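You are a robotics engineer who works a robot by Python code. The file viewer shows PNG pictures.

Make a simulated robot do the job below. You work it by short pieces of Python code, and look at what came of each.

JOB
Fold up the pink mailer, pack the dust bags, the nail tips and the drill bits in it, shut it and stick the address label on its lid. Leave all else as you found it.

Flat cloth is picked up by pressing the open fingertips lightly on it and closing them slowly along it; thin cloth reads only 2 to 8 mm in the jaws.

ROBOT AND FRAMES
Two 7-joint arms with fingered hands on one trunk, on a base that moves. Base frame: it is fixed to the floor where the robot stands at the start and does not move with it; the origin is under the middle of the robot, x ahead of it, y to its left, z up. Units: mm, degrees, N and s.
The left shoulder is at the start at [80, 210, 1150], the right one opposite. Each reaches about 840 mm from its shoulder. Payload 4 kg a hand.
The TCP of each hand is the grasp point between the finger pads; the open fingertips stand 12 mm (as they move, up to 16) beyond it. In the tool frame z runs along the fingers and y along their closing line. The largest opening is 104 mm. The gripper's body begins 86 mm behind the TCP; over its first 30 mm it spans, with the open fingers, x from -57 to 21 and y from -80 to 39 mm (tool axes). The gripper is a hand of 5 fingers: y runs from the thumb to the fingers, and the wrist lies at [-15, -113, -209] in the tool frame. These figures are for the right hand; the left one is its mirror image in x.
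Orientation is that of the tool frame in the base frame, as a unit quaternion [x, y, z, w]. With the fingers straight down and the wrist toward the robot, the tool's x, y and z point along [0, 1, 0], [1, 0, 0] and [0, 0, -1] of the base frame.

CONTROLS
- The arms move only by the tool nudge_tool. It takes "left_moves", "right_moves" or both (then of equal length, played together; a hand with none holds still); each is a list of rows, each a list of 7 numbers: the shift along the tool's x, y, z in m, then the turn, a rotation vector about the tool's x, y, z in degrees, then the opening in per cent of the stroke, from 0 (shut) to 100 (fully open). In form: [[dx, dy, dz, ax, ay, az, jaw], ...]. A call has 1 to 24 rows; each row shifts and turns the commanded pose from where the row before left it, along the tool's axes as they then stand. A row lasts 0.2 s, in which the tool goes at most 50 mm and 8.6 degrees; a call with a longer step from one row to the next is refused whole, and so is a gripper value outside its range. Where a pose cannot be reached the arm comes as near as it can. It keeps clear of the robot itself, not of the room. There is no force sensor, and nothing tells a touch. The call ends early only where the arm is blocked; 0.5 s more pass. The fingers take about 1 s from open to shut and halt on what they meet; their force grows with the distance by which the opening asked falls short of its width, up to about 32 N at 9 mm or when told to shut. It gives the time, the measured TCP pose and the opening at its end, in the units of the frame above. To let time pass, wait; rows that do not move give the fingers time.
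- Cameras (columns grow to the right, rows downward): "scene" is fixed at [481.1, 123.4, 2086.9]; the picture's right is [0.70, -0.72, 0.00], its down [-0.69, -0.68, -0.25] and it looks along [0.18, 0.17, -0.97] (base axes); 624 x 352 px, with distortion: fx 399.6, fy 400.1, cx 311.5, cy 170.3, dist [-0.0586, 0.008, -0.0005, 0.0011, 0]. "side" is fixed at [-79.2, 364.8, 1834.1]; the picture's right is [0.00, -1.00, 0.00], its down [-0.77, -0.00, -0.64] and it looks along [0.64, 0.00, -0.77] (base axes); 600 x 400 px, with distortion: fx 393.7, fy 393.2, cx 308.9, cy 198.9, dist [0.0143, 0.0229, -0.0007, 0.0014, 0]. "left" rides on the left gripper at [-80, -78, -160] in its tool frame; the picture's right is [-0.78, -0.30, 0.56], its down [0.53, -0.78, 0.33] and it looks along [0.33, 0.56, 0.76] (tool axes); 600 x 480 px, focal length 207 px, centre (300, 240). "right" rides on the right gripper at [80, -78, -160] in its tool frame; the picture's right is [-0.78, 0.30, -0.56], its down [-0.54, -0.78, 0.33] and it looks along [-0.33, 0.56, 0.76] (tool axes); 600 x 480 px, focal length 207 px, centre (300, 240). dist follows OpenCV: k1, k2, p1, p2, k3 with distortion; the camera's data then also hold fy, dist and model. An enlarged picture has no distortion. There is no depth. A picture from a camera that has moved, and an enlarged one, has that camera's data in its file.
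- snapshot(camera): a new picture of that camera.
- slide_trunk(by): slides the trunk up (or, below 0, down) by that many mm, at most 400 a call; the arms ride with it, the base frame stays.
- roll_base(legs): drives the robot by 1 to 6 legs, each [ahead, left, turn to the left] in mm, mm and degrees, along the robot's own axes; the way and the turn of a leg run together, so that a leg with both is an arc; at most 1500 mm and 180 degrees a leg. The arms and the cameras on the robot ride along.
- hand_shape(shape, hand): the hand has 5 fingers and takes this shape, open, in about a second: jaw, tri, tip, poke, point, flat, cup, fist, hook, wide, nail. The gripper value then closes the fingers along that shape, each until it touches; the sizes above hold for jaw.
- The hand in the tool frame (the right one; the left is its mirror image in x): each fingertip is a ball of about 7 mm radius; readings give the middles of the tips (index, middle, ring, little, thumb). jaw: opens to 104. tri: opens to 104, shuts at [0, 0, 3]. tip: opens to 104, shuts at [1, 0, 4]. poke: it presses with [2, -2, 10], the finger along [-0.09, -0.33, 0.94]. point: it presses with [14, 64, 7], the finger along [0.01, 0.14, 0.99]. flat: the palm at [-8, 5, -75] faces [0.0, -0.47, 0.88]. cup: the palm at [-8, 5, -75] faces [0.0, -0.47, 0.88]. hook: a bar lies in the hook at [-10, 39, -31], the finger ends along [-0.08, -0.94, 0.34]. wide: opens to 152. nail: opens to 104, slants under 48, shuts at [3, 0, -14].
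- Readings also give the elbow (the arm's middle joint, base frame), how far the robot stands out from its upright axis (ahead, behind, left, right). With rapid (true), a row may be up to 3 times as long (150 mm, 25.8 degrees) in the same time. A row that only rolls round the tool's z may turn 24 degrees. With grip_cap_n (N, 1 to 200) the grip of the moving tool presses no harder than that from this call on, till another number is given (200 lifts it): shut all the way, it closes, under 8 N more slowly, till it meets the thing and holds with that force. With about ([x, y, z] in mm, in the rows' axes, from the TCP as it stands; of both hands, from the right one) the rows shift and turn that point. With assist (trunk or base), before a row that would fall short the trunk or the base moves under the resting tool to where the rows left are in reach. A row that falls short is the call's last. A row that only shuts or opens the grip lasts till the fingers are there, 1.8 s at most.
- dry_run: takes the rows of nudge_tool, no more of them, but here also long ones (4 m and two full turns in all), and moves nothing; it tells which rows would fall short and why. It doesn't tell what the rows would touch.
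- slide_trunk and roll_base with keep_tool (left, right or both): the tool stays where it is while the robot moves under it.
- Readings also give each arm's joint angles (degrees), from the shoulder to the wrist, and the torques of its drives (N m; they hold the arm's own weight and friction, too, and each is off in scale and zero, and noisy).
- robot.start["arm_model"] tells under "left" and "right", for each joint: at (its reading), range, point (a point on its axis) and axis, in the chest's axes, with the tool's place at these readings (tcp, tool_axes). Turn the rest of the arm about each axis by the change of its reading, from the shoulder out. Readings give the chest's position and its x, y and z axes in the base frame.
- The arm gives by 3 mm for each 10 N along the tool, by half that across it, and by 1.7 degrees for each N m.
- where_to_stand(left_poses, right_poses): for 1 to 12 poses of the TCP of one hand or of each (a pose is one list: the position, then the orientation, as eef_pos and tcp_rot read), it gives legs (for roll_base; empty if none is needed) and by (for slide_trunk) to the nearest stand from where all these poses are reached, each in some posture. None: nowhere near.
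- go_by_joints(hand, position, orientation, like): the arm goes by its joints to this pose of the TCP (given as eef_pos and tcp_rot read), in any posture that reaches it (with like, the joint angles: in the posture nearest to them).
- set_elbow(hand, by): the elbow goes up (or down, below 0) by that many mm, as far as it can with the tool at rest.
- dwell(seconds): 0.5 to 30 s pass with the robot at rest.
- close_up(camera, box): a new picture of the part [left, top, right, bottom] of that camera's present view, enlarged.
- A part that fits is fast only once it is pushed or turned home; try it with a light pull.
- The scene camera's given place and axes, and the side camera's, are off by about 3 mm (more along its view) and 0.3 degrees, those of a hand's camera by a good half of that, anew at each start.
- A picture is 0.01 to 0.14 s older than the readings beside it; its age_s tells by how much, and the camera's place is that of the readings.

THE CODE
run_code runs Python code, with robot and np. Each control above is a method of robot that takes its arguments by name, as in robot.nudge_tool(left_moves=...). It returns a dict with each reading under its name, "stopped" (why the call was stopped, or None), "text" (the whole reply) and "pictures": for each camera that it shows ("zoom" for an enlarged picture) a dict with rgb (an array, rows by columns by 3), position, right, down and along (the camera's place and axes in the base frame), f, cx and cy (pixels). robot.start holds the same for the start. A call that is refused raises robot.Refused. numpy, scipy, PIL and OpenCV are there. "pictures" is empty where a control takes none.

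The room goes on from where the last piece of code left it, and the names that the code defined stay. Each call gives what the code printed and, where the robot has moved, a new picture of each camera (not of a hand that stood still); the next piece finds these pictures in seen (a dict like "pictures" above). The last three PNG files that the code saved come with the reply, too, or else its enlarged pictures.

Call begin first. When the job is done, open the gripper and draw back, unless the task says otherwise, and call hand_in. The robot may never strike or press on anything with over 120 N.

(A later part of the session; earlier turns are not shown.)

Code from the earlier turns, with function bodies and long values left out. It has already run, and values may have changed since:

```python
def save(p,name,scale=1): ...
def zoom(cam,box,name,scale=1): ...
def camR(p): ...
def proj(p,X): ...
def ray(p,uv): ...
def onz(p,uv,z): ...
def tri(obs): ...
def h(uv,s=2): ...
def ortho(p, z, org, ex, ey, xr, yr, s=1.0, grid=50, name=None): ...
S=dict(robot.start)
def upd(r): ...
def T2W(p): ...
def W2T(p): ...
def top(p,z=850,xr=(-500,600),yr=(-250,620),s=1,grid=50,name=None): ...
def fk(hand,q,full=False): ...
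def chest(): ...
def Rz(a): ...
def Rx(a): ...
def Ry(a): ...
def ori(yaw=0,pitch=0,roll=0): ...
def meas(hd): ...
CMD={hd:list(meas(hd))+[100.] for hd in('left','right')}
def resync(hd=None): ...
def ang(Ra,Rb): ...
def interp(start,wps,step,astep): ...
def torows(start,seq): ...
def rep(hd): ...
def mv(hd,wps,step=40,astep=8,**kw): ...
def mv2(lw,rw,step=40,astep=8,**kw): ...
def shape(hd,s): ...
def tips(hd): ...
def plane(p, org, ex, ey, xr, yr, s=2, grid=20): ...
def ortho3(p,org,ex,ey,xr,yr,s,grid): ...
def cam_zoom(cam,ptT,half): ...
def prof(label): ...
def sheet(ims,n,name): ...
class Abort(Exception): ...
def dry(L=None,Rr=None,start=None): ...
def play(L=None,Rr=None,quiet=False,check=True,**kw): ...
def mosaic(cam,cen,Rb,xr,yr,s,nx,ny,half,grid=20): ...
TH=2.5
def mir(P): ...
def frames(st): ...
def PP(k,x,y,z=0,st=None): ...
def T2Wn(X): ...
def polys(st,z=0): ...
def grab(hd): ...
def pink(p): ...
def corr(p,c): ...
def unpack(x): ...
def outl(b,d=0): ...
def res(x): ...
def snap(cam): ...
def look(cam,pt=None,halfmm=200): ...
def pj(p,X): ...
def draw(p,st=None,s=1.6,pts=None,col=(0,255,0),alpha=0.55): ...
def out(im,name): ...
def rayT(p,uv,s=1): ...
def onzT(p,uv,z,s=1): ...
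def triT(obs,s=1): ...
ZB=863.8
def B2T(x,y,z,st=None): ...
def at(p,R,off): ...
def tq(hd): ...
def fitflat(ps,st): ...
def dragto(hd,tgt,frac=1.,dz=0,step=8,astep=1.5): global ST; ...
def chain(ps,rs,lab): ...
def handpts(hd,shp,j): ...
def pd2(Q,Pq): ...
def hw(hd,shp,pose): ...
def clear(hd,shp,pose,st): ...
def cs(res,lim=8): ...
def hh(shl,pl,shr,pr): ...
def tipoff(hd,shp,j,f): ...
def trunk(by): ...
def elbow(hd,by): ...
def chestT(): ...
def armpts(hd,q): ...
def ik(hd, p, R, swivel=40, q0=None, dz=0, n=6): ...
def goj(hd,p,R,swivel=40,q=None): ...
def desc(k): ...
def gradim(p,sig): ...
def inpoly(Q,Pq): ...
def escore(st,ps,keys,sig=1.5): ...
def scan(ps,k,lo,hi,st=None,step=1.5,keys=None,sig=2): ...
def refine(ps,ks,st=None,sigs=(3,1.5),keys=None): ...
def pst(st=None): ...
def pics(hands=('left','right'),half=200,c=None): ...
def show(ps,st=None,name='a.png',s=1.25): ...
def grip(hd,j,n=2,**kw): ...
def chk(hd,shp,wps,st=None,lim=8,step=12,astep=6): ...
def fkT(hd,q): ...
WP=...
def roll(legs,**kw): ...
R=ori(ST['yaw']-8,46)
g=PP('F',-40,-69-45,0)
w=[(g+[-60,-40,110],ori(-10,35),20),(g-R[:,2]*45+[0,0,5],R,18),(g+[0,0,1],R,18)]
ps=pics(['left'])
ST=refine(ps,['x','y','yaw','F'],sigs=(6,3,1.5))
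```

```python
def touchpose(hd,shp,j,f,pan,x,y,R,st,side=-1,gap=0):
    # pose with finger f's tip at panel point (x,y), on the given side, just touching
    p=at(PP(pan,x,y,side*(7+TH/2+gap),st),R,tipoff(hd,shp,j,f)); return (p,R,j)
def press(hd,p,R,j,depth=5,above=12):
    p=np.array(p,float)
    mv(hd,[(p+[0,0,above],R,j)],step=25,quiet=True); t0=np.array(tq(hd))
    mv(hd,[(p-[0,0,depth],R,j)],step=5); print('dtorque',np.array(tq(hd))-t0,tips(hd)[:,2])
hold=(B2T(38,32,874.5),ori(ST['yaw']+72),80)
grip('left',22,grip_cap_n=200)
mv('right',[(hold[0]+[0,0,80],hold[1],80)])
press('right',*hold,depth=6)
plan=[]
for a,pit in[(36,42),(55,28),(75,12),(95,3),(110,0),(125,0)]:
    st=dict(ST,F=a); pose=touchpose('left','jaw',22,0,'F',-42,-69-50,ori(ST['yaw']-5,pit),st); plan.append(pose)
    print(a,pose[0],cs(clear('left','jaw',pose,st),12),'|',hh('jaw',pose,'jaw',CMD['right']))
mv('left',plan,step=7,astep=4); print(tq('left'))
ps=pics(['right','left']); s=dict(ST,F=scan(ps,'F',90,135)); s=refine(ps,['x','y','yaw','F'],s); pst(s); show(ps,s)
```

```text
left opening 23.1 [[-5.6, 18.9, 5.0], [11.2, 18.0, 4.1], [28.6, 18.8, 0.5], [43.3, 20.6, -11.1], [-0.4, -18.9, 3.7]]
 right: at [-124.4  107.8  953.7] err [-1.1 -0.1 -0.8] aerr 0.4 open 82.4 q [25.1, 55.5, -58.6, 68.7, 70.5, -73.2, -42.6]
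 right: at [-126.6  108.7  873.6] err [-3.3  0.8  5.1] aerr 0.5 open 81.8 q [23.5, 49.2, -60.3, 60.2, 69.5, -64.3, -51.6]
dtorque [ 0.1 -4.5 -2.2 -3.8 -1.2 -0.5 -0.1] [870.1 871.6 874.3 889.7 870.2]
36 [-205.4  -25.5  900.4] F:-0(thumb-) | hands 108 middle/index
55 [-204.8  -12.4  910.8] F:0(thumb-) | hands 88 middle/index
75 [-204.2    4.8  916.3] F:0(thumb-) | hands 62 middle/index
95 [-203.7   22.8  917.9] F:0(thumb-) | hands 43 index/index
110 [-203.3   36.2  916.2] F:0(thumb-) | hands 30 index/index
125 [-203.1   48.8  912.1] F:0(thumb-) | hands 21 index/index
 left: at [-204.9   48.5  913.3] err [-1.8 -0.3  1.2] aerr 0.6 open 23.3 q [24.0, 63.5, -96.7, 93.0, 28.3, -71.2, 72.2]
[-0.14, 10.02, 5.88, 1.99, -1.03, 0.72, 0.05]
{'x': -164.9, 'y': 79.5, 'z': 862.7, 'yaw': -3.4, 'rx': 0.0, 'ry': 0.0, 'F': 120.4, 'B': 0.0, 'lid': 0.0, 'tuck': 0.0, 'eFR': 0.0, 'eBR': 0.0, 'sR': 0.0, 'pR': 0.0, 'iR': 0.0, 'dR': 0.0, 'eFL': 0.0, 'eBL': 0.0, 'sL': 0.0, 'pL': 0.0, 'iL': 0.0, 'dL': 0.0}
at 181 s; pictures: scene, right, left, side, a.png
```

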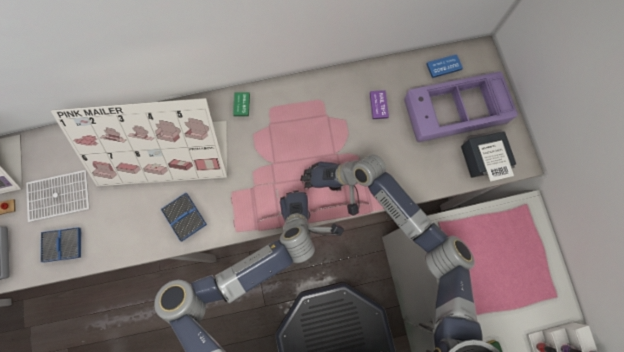

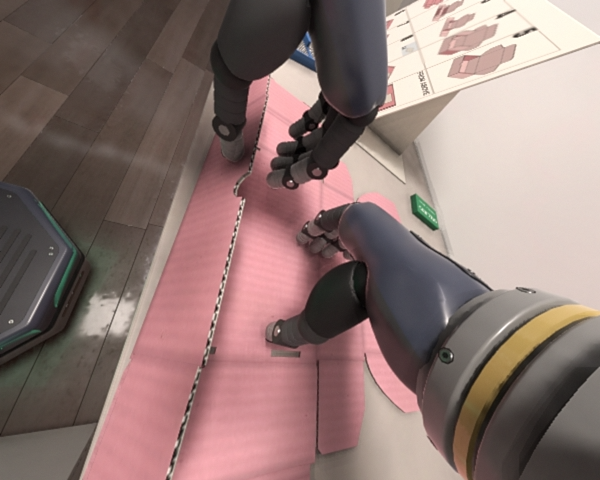

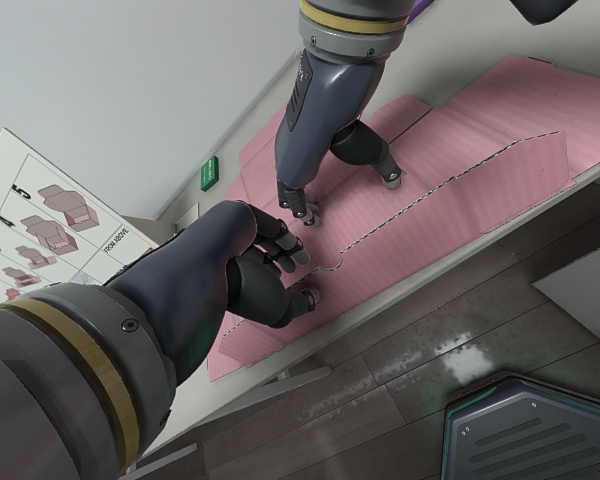

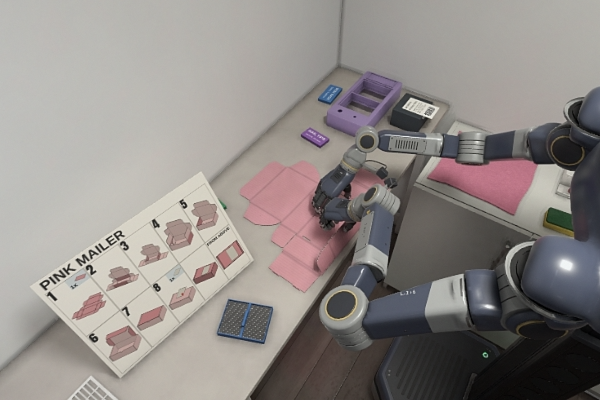

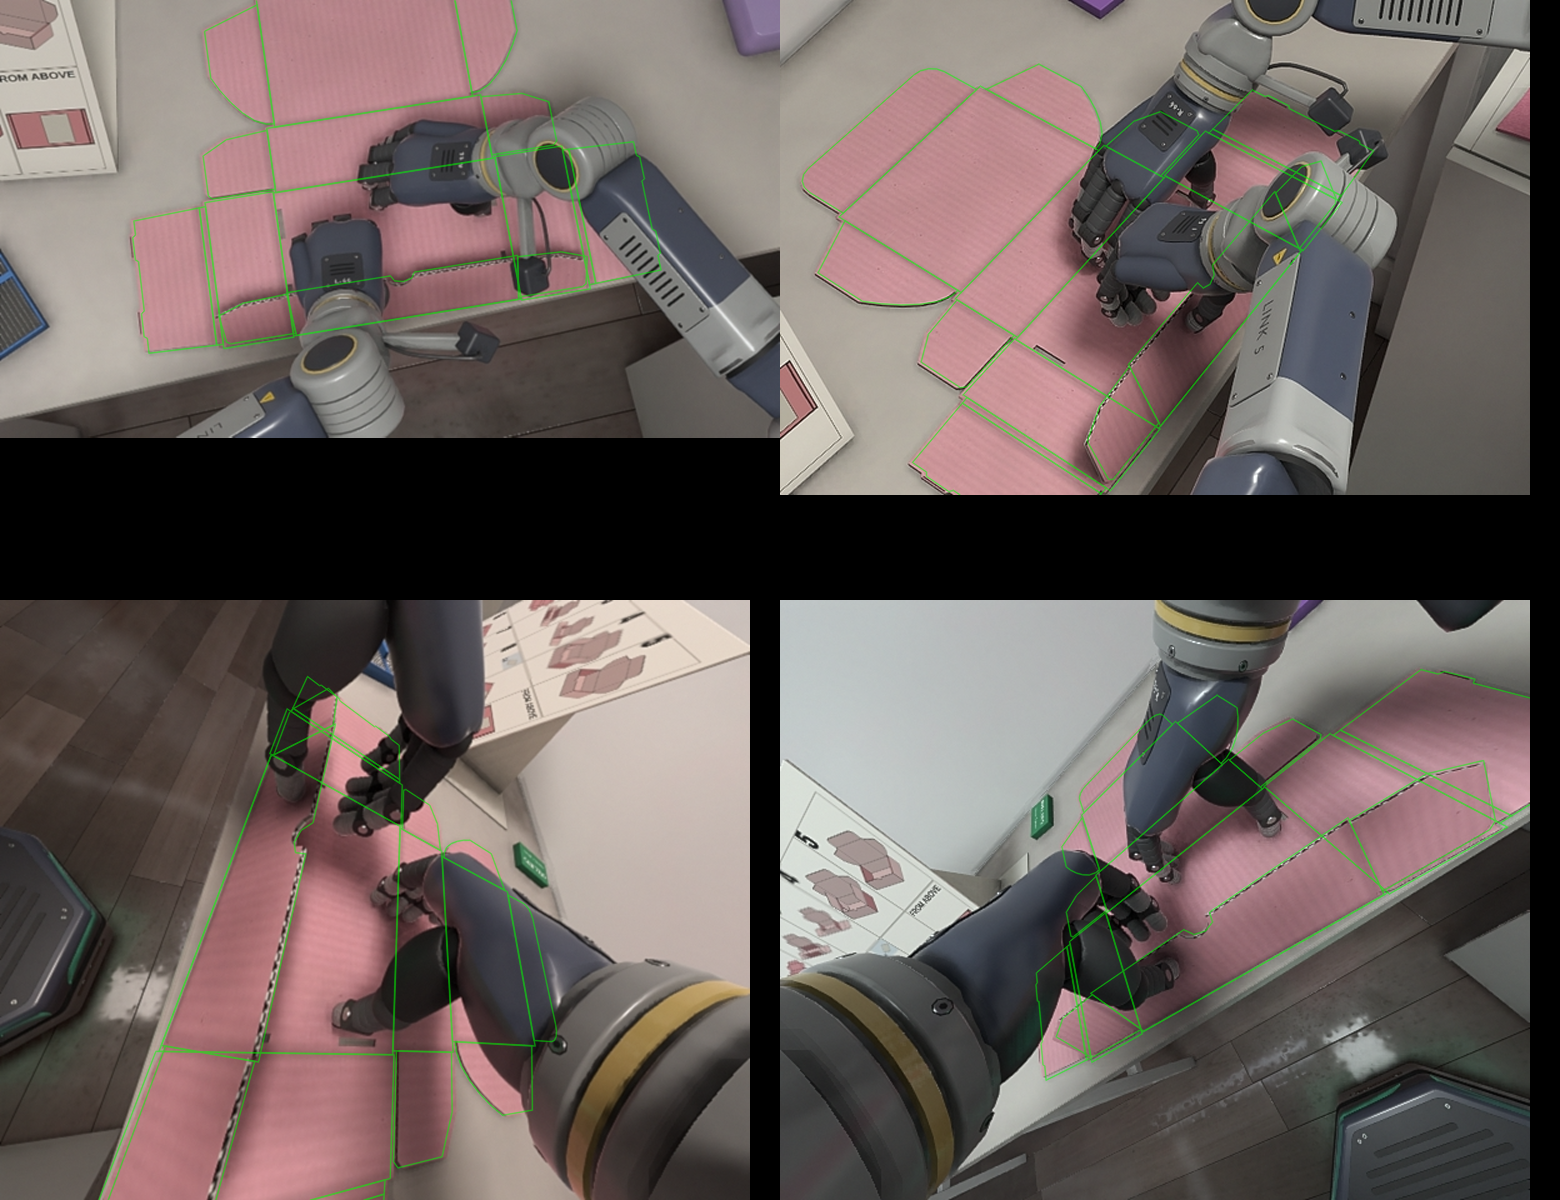

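```python
ST=s
mv('left',[plan[4],plan[3],plan[2],(plan[1][0]+[0,-6,0],ori(ST['yaw']-5,10),34)],step=10,astep=4)
for dt in(0,5,15):
    if dt: upd(robot.dwell(seconds=dt))
    ps=pics(['right','left']); ST['F']=scan(ps,'F',40,110); ST=refine(ps,['x','y','yaw','F']); print(dt,ST['F'],cs(clear('left','jaw',CMD['left'],ST),15))
pst(); show(ps,ST)
```

```text
left: at [-204.2  -16.9  909.5] err [ 0.6  1.5 -1.3] aerr 0.3 open 35.0 q [30.5, 57.1, -110.3, 108.6, 5.1, -77.0, 85.9]
0 72.75294020042521 F:-2(index+)
5 73.33839315351774 F:-3(index+)
15 72.85875586680903 F:-2(index+)
{'x': -164.6, 'y': 81.8, 'z': 862.7, 'yaw': -3.4, 'rx': 0.0, 'ry': 0.0, 'F': 72.9, 'B': 0.0, 'lid': 0.0, 'tuck': 0.0, 'eFR': 0.0, 'eBR': 0.0, 'sR': 0.0, 'pR': 0.0, 'iR': 0.0, 'dR': 0.0, 'eFL': 0.0, 'eBL': 0.0, 'sL': 0.0, 'pL': 0.0, 'iL': 0.0, 'dL': 0.0}
at 204 s; pictures: scene, left, side, a.png
```

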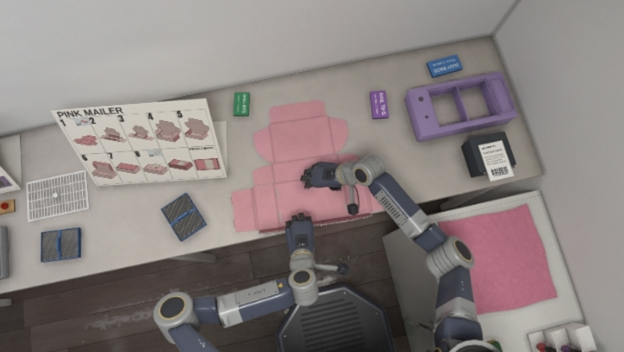

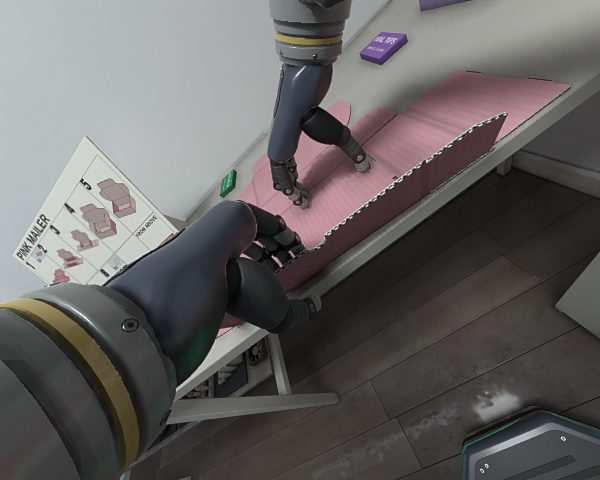

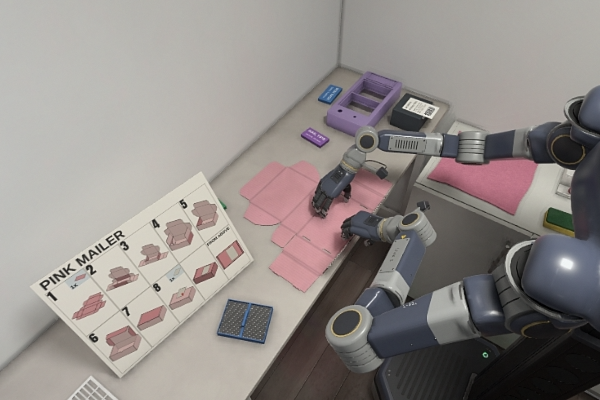

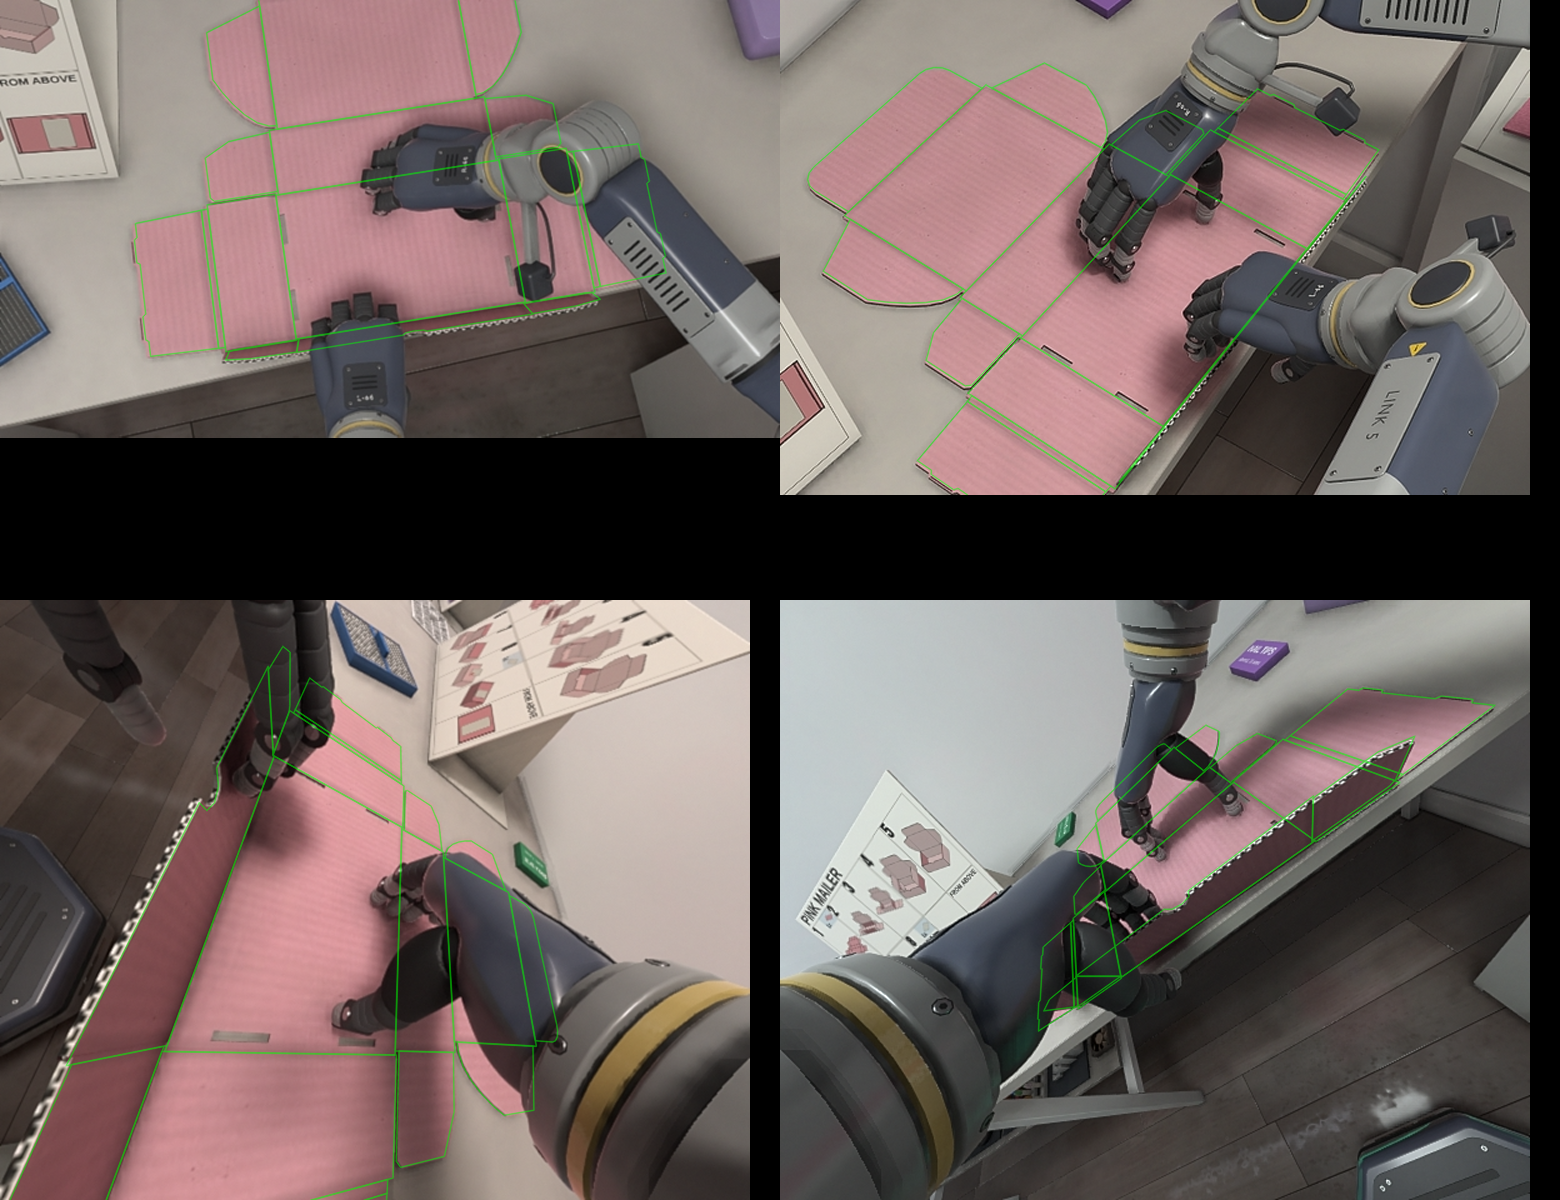

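```python
mv('left',[(CMD['left'][0]+[0,18,3],None,60)],step=10,astep=4)
ps=pics(['right','left']); ST['F']=scan(ps,'F',40,110); ST=refine(ps,['x','y','yaw','F']); print(ST['F'],cs(clear('left','jaw',CMD['left'],ST),25))
```

```text
left: at [-205.9    2.4  911.7] err [-1.2  2.8 -2.1] aerr 0.3 open 60.4 q [29.7, 59.2, -108.2, 106.3, 7.9, -74.8, 84.8]
72.82310487851562
at 205 s; pictures: scene, left, side, 329_zoom.png, 330_zoom.png
```

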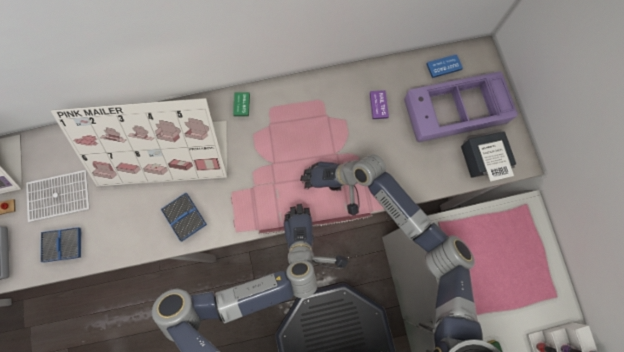

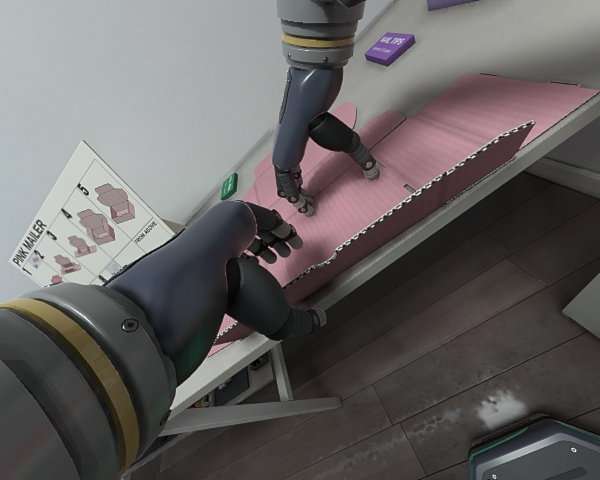

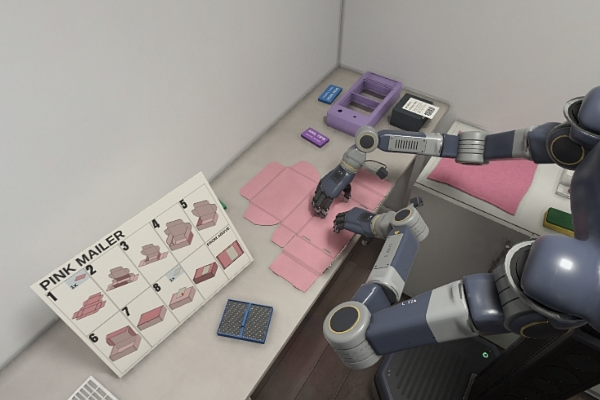

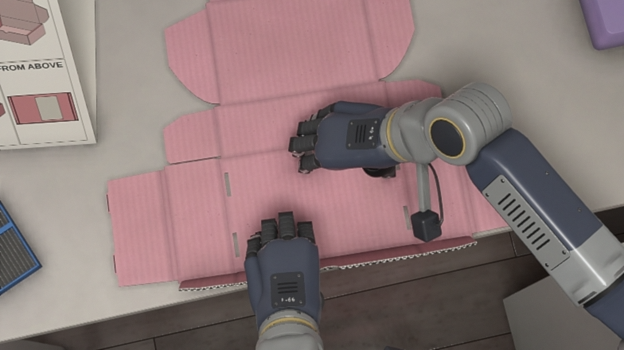

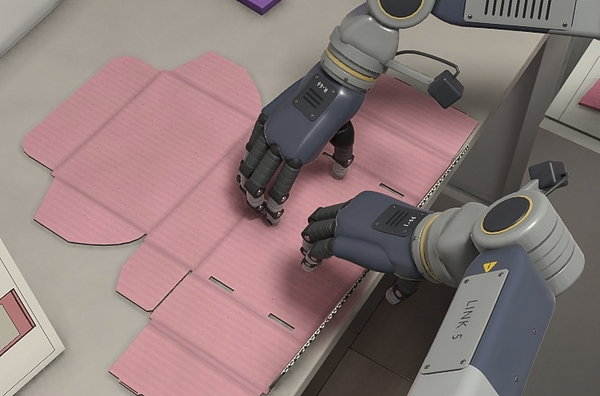

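```python
plan=[]
for a,pit in[(65,12),(80,10),(95,3),(110,0),(125,0),(138,0),(150,0)]:
    st=dict(ST,F=a); pose=touchpose('left','jaw',26,0,'F',-50,-69-48,ori(ST['yaw']-5,pit),st); plan.append(pose)
    print(a,pose[0],cs(clear('left','jaw',pose,st),12),'|',hh('jaw',pose,'jaw',CMD['right']))
mv('left',plan,step=7,astep=4); print(tq('left'))
ps=pics(['right','left']); s=dict(ST,F=scan(ps,'F',110,165)); s=refine(ps,['x','y','yaw','F'],s); print('held',s['F']); ST=s
back=[plan[5],plan[4],plan[3]]+[touchpose('left','jaw',j,0,'F',-50,-69-48,ori(ST['yaw']-5,5),dict(ST,F=a)) for a,j in((95,35),(80,50),(62,65))]
mv('left',back,step=8,astep=4)
ps=pics(['right','left']); ST['F']=scan(ps,'F',60,120); ST=refine(ps,['x','y','yaw','F']); print(ST['F'],cs(clear('left','jaw',CMD['left'],ST),25)); show(ps,ST)
```

```text
65 [-218.4    7.9  910.5] F:0(thumb-) | hands 67 middle/index
80 [-217.7   19.5  915.6] F:0(thumb-) | hands 57 index/index
95 [-216.8   32.6  915.9] F:0(thumb-) | hands 42 index/index
110 [-215.9   45.5  914.2] F:0(thumb-) | hands 32 index/index
125 [-215.2   57.6  910.3] F:-0(thumb-) | hands 25 index/index
138 [-214.6   66.9  904.5] F:-0(thumb-) | hands 21 index/index
150 [-214.1   74.2  897.4] F:-0(thumb-) | hands 17 index/index
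 left: at [-213.8   74.   899.6] err [ 0.3 -0.2  2.2] aerr 0.4 open 25.7 q [24.2, 65.8, -99.1, 87.2, 31.4, -63.7, 69.1]
[-0.26, 9.41, 4.5, -0.14, -0.92, 0.71, -0.01]
held 169.32979027012132
 left: at [-222.5   34.6  906.4] err [-0.6  1.5 -1. ] aerr 0.2 open 69.2 q [31.7, 63.6, -104.6, 100.2, 20.5, -65.8, 74.8]
95.947780950678
at 211 s; pictures: scene, left, side, a.png
```

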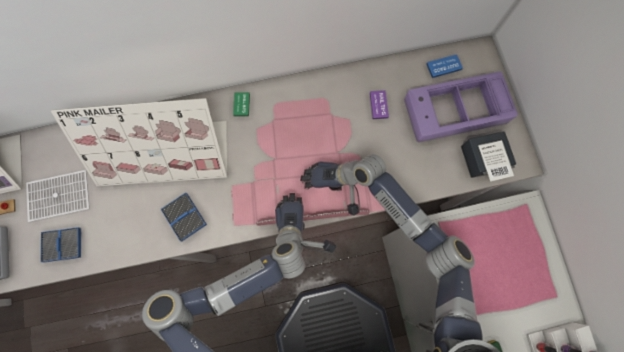

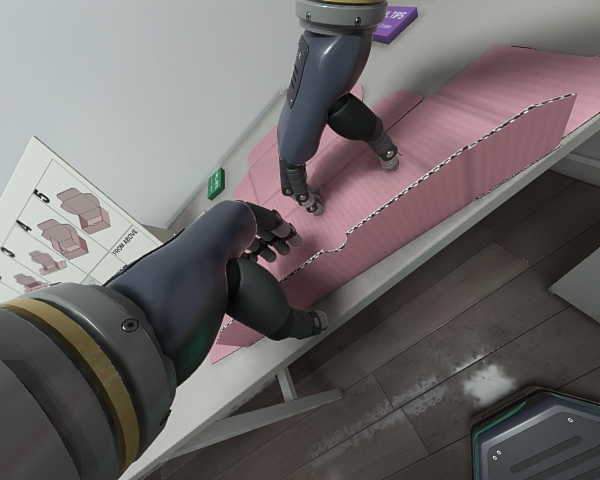

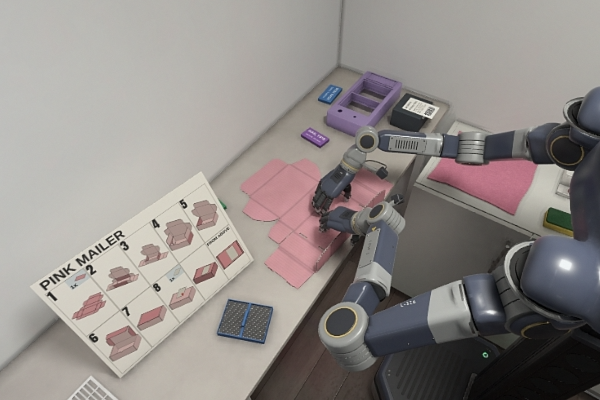

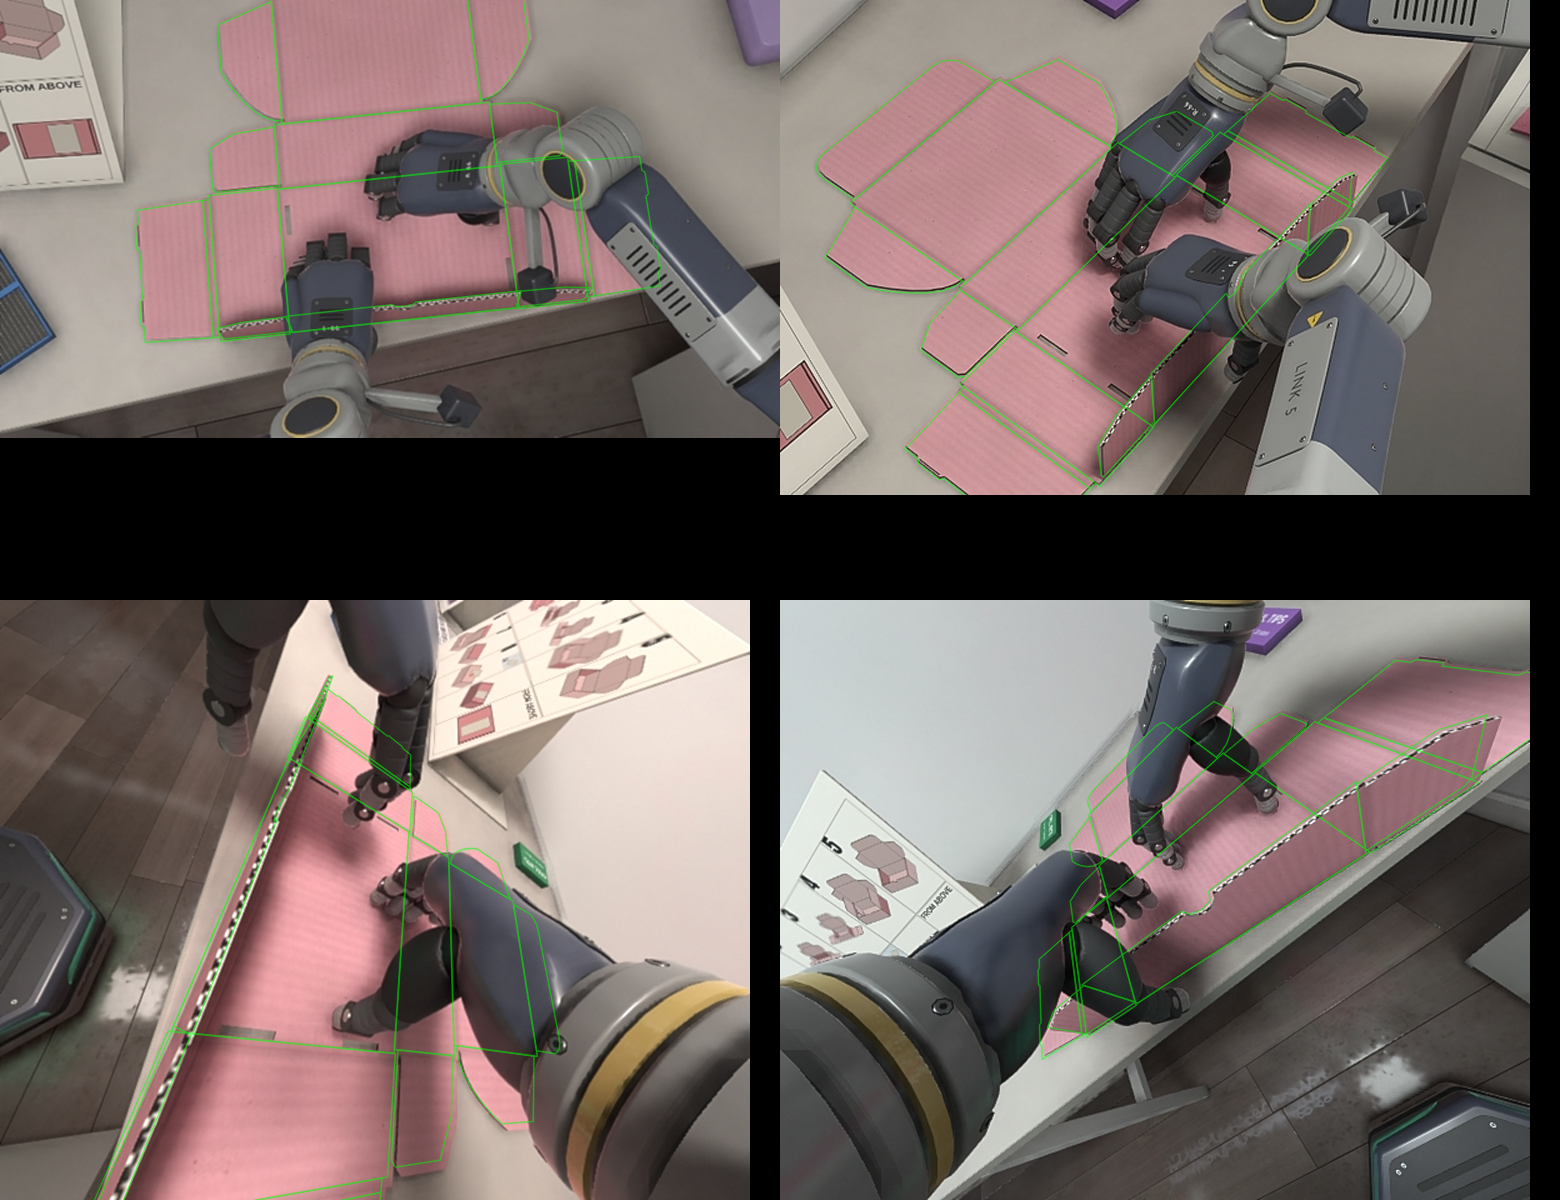

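```python
mv('left',[(CMD['left'][0]+[0,0,70],),([-380,40,1050],ori(-15,10),60)],step=30)
mv('right',[(CMD['right'][0]+[0,0,40],),(CMD['right'][0]+[60,-30,150],ori(20,0),40)],step=30)
ps=pics(['right','left']); ST=refine(ps,['x','y','yaw','F']); ST=refine(ps,['eFL','eFR']); pst()
R=ori(ST['yaw'],-3); g=PP('F',5,-69-40,0)
w=[(g+[0,0,55],R,22),(g,R,22)]
chk('right','jaw',w); mv('right',w[:1],step=25); mv('right',w[1:],step=10); print(W2T(S['right_elbow']))
grip('right',0,grip_cap_n=20)
ps=pics(['right','left']); ST=refine(ps,['x','y','yaw','F']); pst(); show(ps,ST)
```

```text
left: at [-381.3   40.8 1047.7] err [-1.3  0.8 -2.3] aerr 0.4 open 64.9 q [66.2, 81.9, -94.2, 115.7, 49.4, -52.6, 45.6]
 right: at [ -64.6   80.  1017.4] err [-1.3  2.1 -1.1] aerr 0.2 open 42.5 q [35.8, 50.2, -60.0, 99.7, 36.2, -84.2, 19.5]
{'x': -169.9, 'y': 86.7, 'z': 862.7, 'yaw': -6.6, 'rx': 0.0, 'ry': 0.0, 'F': 96.8, 'B': 0.0, 'lid': 0.0, 'tuck': 0.0, 'eFR': -3.4, 'eBR': 0.0, 'sR': 0.0, 'pR': 0.0, 'iR': 0.0, 'dR': 0.0, 'eFL': -1.2, 'eBL': 0.0, 'sL': 0.0, 'pL': 0.0, 'iL': 0.0, 'dL': 0.0}
right path clear: F:8(ring+)
 right: at [-175.9   22.7  955.8] err [-3.6  0.4 -1.6] aerr 0.2 open 24.1 q [11.6, 43.2, -65.5, 97.3, 9.3, -98.4, 63.3]
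 right: at [-174.    22.6  900.7] err [-1.6  0.3 -1.7] aerr 0.1 open 24.1 q [14.4, 37.6, -70.5, 92.7, 4.8, -89.9, 64.6]
[  87.  -208.7 1029.5]
right opening 0.0 [[7.1, 5.9, 3.4], [-11.6, 3.8, 4.5], [-26.9, 3.0, -0.5], [-43.4, 1.8, -12.0], [0.7, -7.9, 2.0]]
{'x': -162.1, 'y': 90.4, 'z': 862.7, 'yaw': -12.1, 'rx': 0.0, 'ry': 0.0, 'F': 87.3, 'B': 0.0, 'lid': 0.0, 'tuck': 0.0, 'eFR': -3.4, 'eBR': 0.0, 'sR': 0.0, 'pR': 0.0, 'iR': 0.0, 'dR': 0.0, 'eFL': -1.2, 'eBL': 0.0, 'sL': 0.0, 'pL': 0.0, 'iL': 0.0, 'dL': 0.0}
at 221 s; pictures: scene, right, left, side, a.png
```

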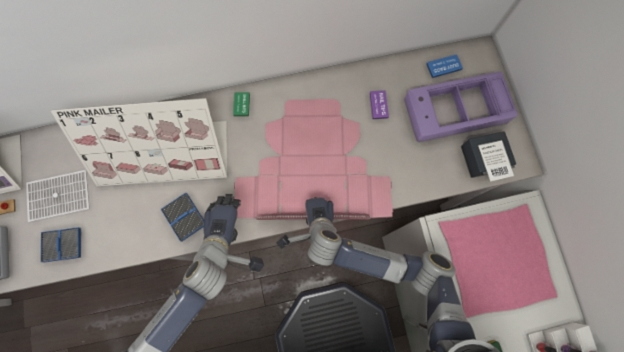

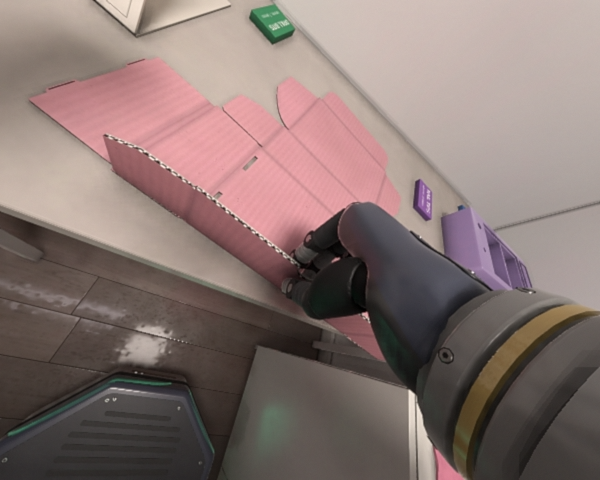

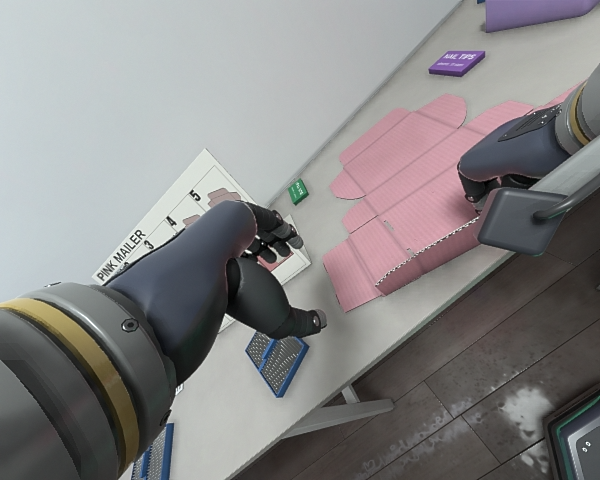

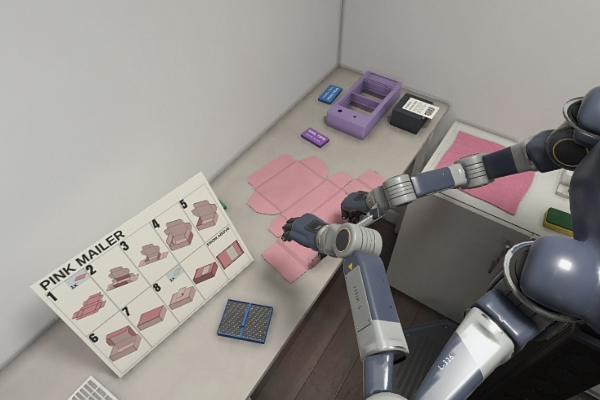

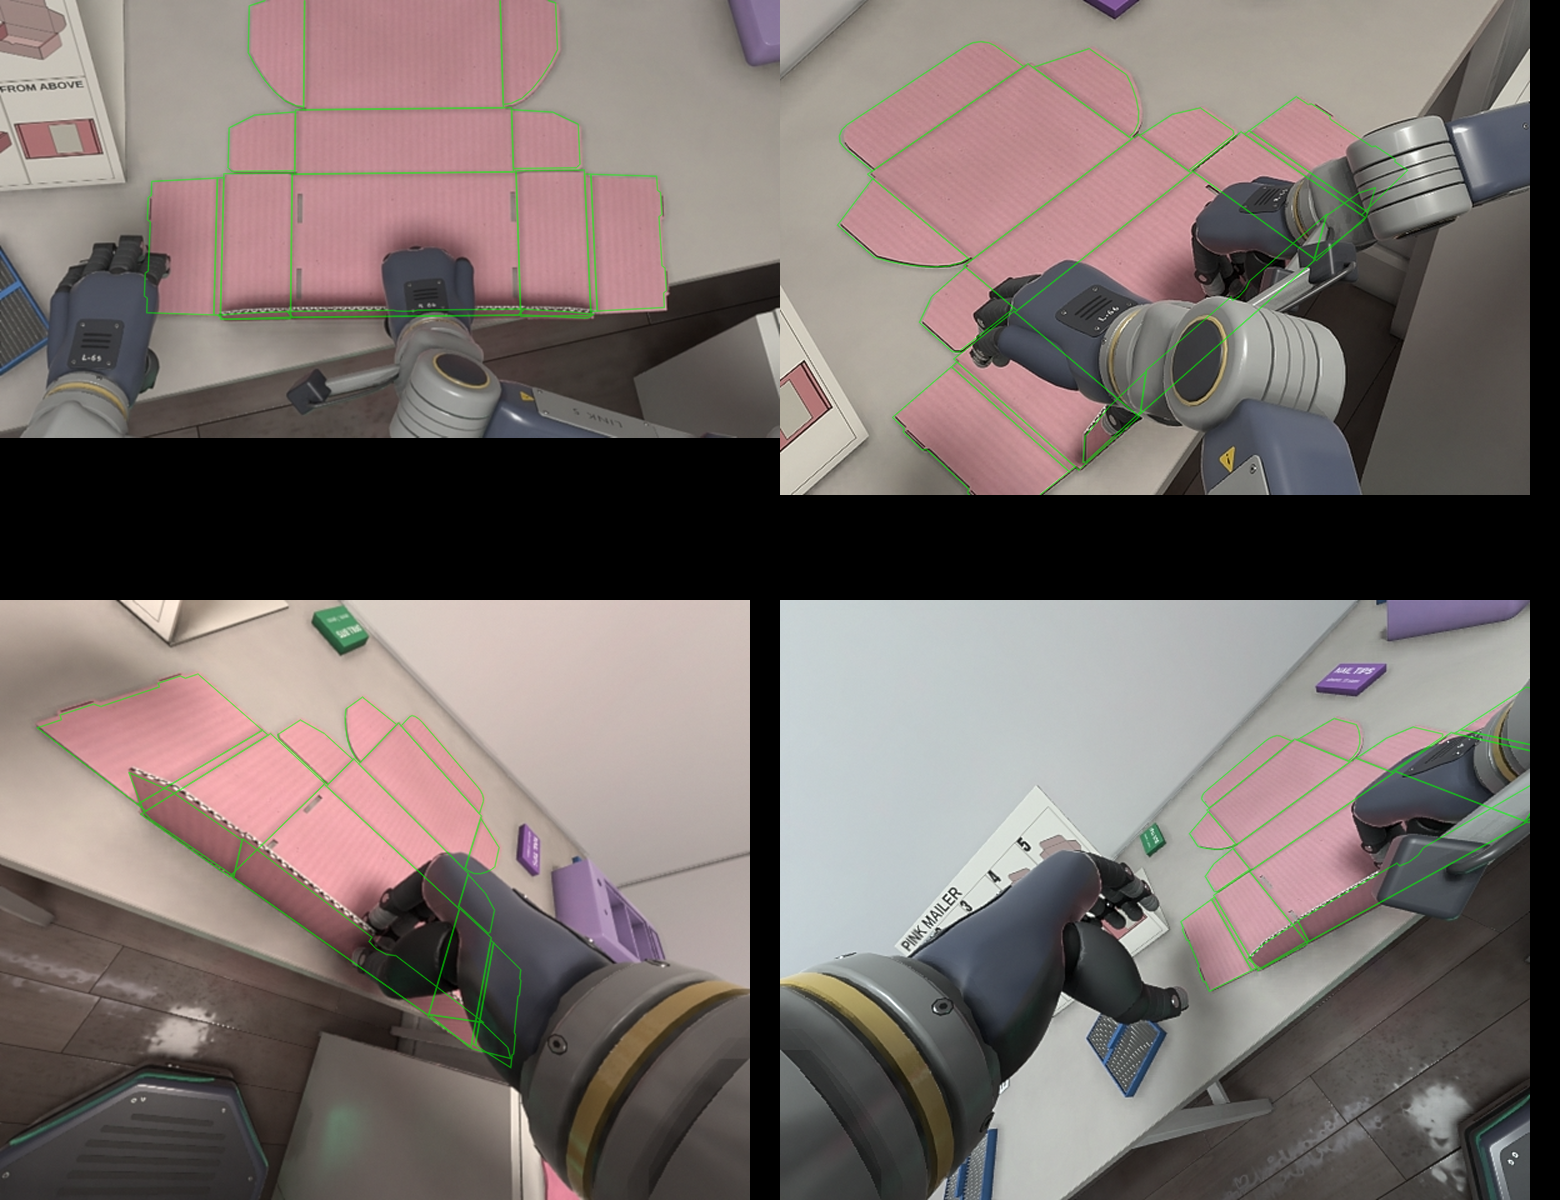

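```python
ST['F']=96
dragto('right',dict(x=-70,y=78,yaw=0),1,dz=1.5,step=10,astep=2)
dragto('right',dict(x=-68,y=74,yaw=45),1,step=10,astep=3)
def fitpose(ps,ks=(),wide=True):
    global ST
    ST=refine(ps,['x','y','yaw'],sigs=(8,4,2) if wide else (3,1.5))
    for k in ks: ST[k]=scan(ps,k,ST[k]-25,ST[k]+25,step=2)
    ST=refine(ps,['x','y','yaw']+list(ks),sigs=(1.5,)); pst()
ps=pics(['right'],half=260,c=B2T(0,60,ZB)); fitpose(ps,['F']); show(ps,ST)
```

```text
right: at [-68.4  10.5 901.2] err [-2.7  1.3 -2.7] aerr 0.2 open 0.0 q [49.9, 31.1, -82.6, 105.8, 12.6, -79.4, 36.0]
expected [-70.  78.] 0.0 [-0.54, 5.61, 2.47, 5.54, -0.49, 0.42, 0.04] [[3.9, 6.5, 4.2], [-11.6, 3.8, 4.5], [-26.9, 3.0, -0.5], [-43.4, 1.8, -12.0], [-0.2, -6.3, 2.0]]
 right: at [-17.4  29.6 903.7] err [-1.   1.2 -0.2] aerr 0.2 open 0.0 q [59.2, 47.5, -82.7, 93.1, 60.6, -65.9, -23.6]
expected [-68.  74.] 45.0 [-0.12, 7.24, 3.8, 5.28, 0.41, 0.58, -0.09] [[5.8, 6.0, 4.1], [-11.5, 4.3, 3.0], [-27.8, 0.8, 0.1], [-43.4, 1.8, -12.0], [-0.2, -6.3, 2.0]]
{'x': -56.5, 'y': 80.5, 'z': 862.7, 'yaw': 38.2, 'rx': 0.0, 'ry': 0.0, 'F': 92.3, 'B': 0.0, 'lid': 0.0, 'tuck': 0.0, 'eFR': -3.4, 'eBR': 0.0, 'sR': 0.0, 'pR': 0.0, 'iR': 0.0, 'dR': 0.0, 'eFL': -1.2, 'eBL': 0.0, 'sL': 0.0, 'pL': 0.0, 'iL': 0.0, 'dL': 0.0}
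at 227 s; pictures: scene, right, side, a.png
```

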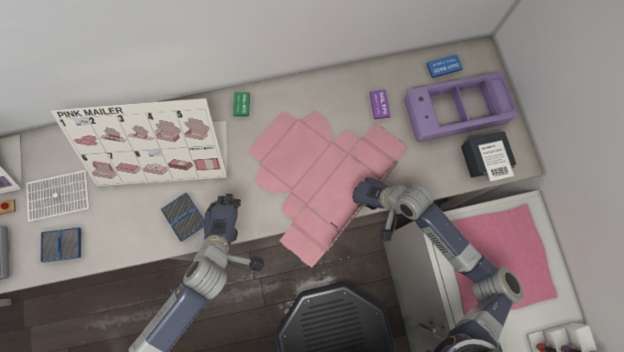

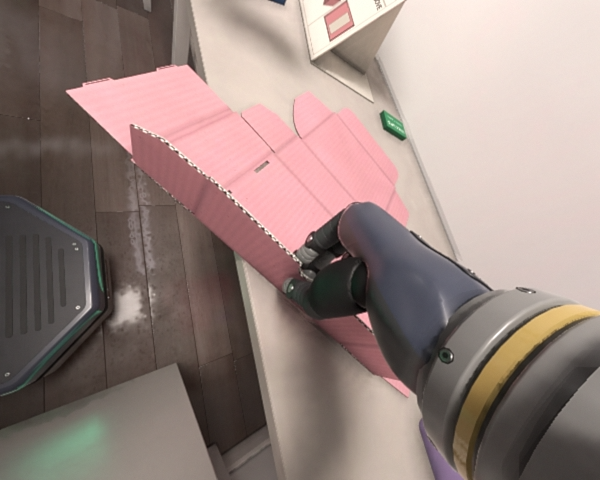

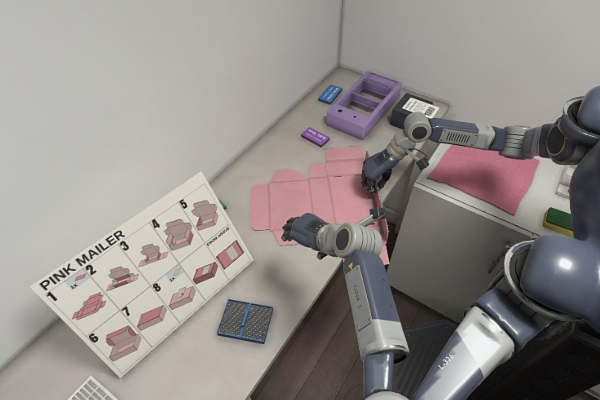

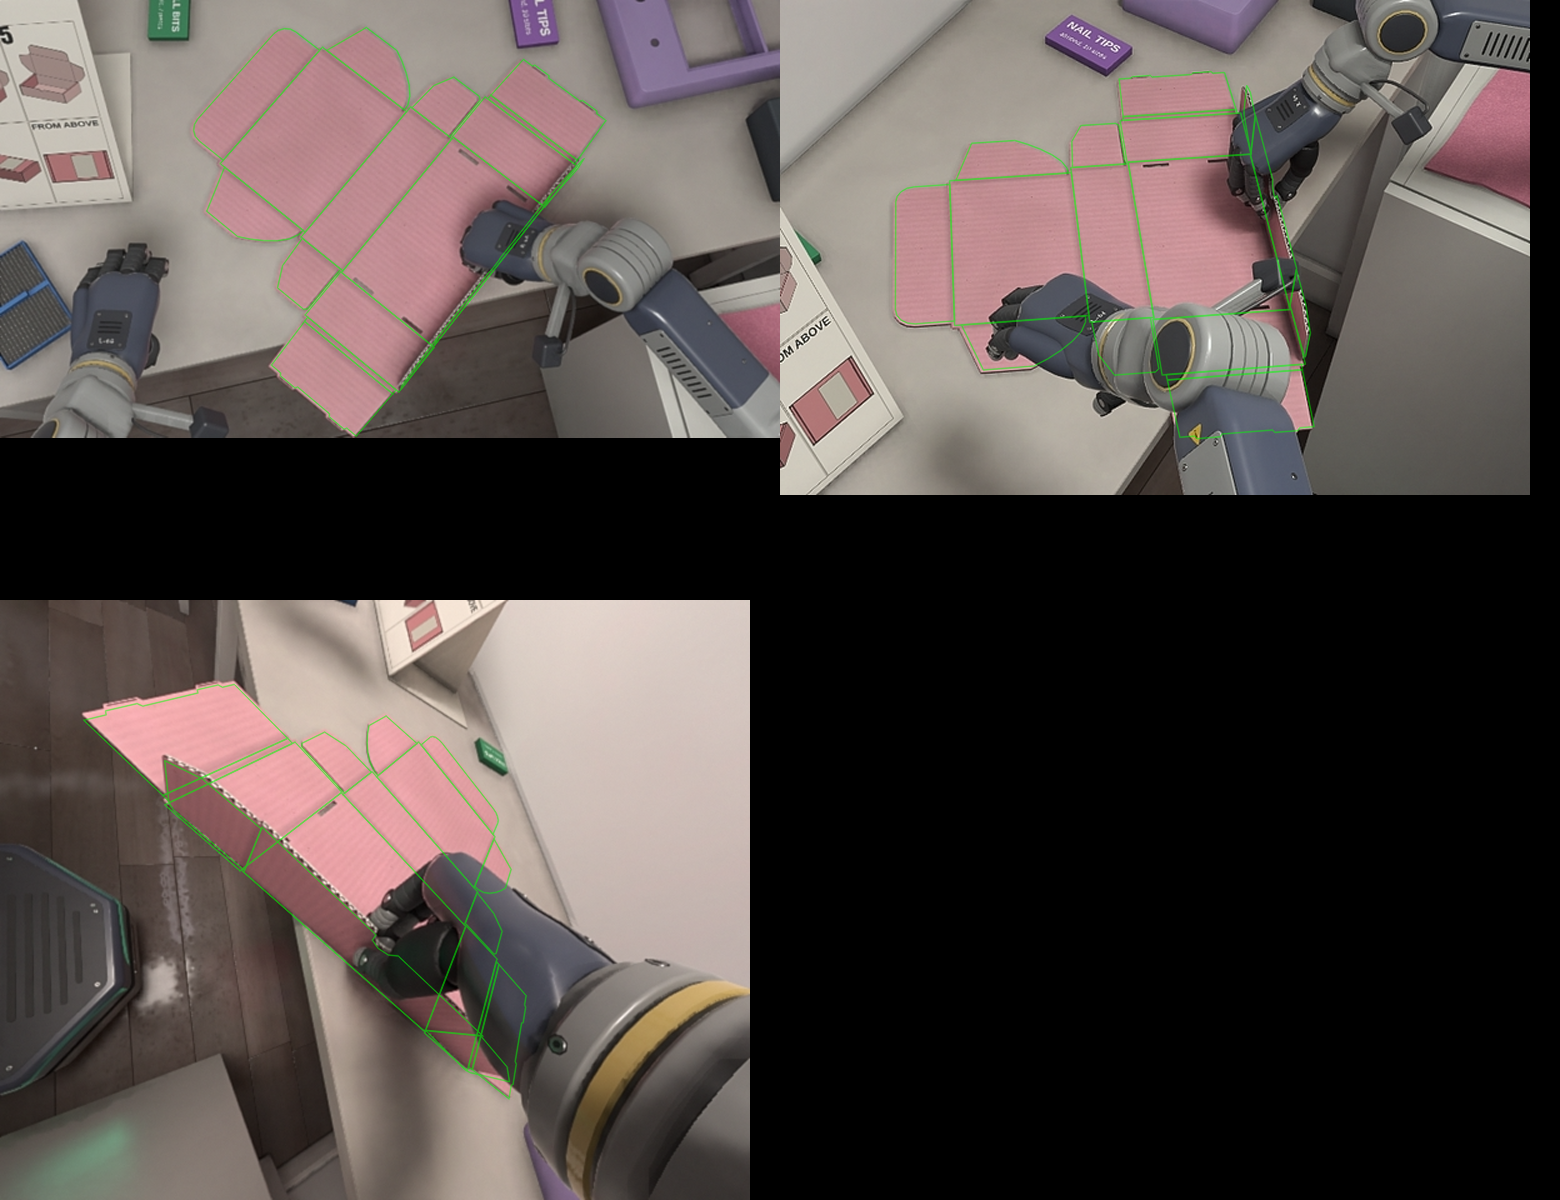

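```python
dragto('right',dict(x=-62,y=68,yaw=90),1,step=10,astep=3)
ps=pics(['right'],half=260,c=B2T(0,60,ZB)); fitpose(ps,['F'])
dragto('right',dict(x=-85,y=62,yaw=90),1,step=10,astep=3)
ps=pics(['right'],half=260,c=B2T(0,60,ZB)); fitpose(ps,['F']); show(ps,ST)
```

```text
right: at [  3.5  68.5 904.2] err [-0.2  1.2  0.3] aerr 0.4 open 0.0 q [38.2, 61.9, -74.3, 57.6, 92.5, -84.8, -87.9]
expected [-62.  68.] 90.0 [-0.37, 12.46, 3.42, 3.55, 0.92, -0.28, -0.08] [[4.4, 6.5, 4.7], [-10.9, 4.4, 4.5], [-26.7, 1.3, -0.6], [-43.4, 1.8, -12.0], [-0.2, -6.3, 2.0]]
{'x': -65.7, 'y': 68.7, 'z': 862.7, 'yaw': 90.4, 'rx': 0.0, 'ry': 0.0, 'F': 91.2, 'B': 0.0, 'lid': 0.0, 'tuck': 0.0, 'eFR': -3.4, 'eBR': 0.0, 'sR': 0.0, 'pR': 0.0, 'iR': 0.0, 'dR': 0.0, 'eFL': -1.2, 'eBL': 0.0, 'sL': 0.0, 'pL': 0.0, 'iL': 0.0, 'dL': 0.0}
 right: at [-15.6  60.  901.7] err [-0.   0.1 -2.2] aerr 0.3 open 0.0 q [38.0, 60.7, -74.6, 61.1, 91.2, -83.5, -84.1]
expected [-85.  62.] 90.0 [0.46, 11.6, 3.67, 4.63, 0.74, 0.01, 0.01] [[4.4, 6.5, 4.7], [-10.9, 4.4, 4.5], [-27.4, 2.4, 0.2], [-43.4, 1.8, -12.0], [-1.4, -7.1, 1.5]]
{'x': -84.6, 'y': 60.4, 'z': 862.7, 'yaw': 91.8, 'rx': 0.0, 'ry': 0.0, 'F': 90.9, 'B': 0.0, 'lid': 0.0, 'tuck': 0.0, 'eFR': -3.4, 'eBR': 0.0, 'sR': 0.0, 'pR': 0.0, 'iR': 0.0, 'dR': 0.0, 'eFL': -1.2, 'eBL': 0.0, 'sL': 0.0, 'pL': 0.0, 'iL': 0.0, 'dL': 0.0}
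at 233 s; pictures: scene, right, side, a.png
```

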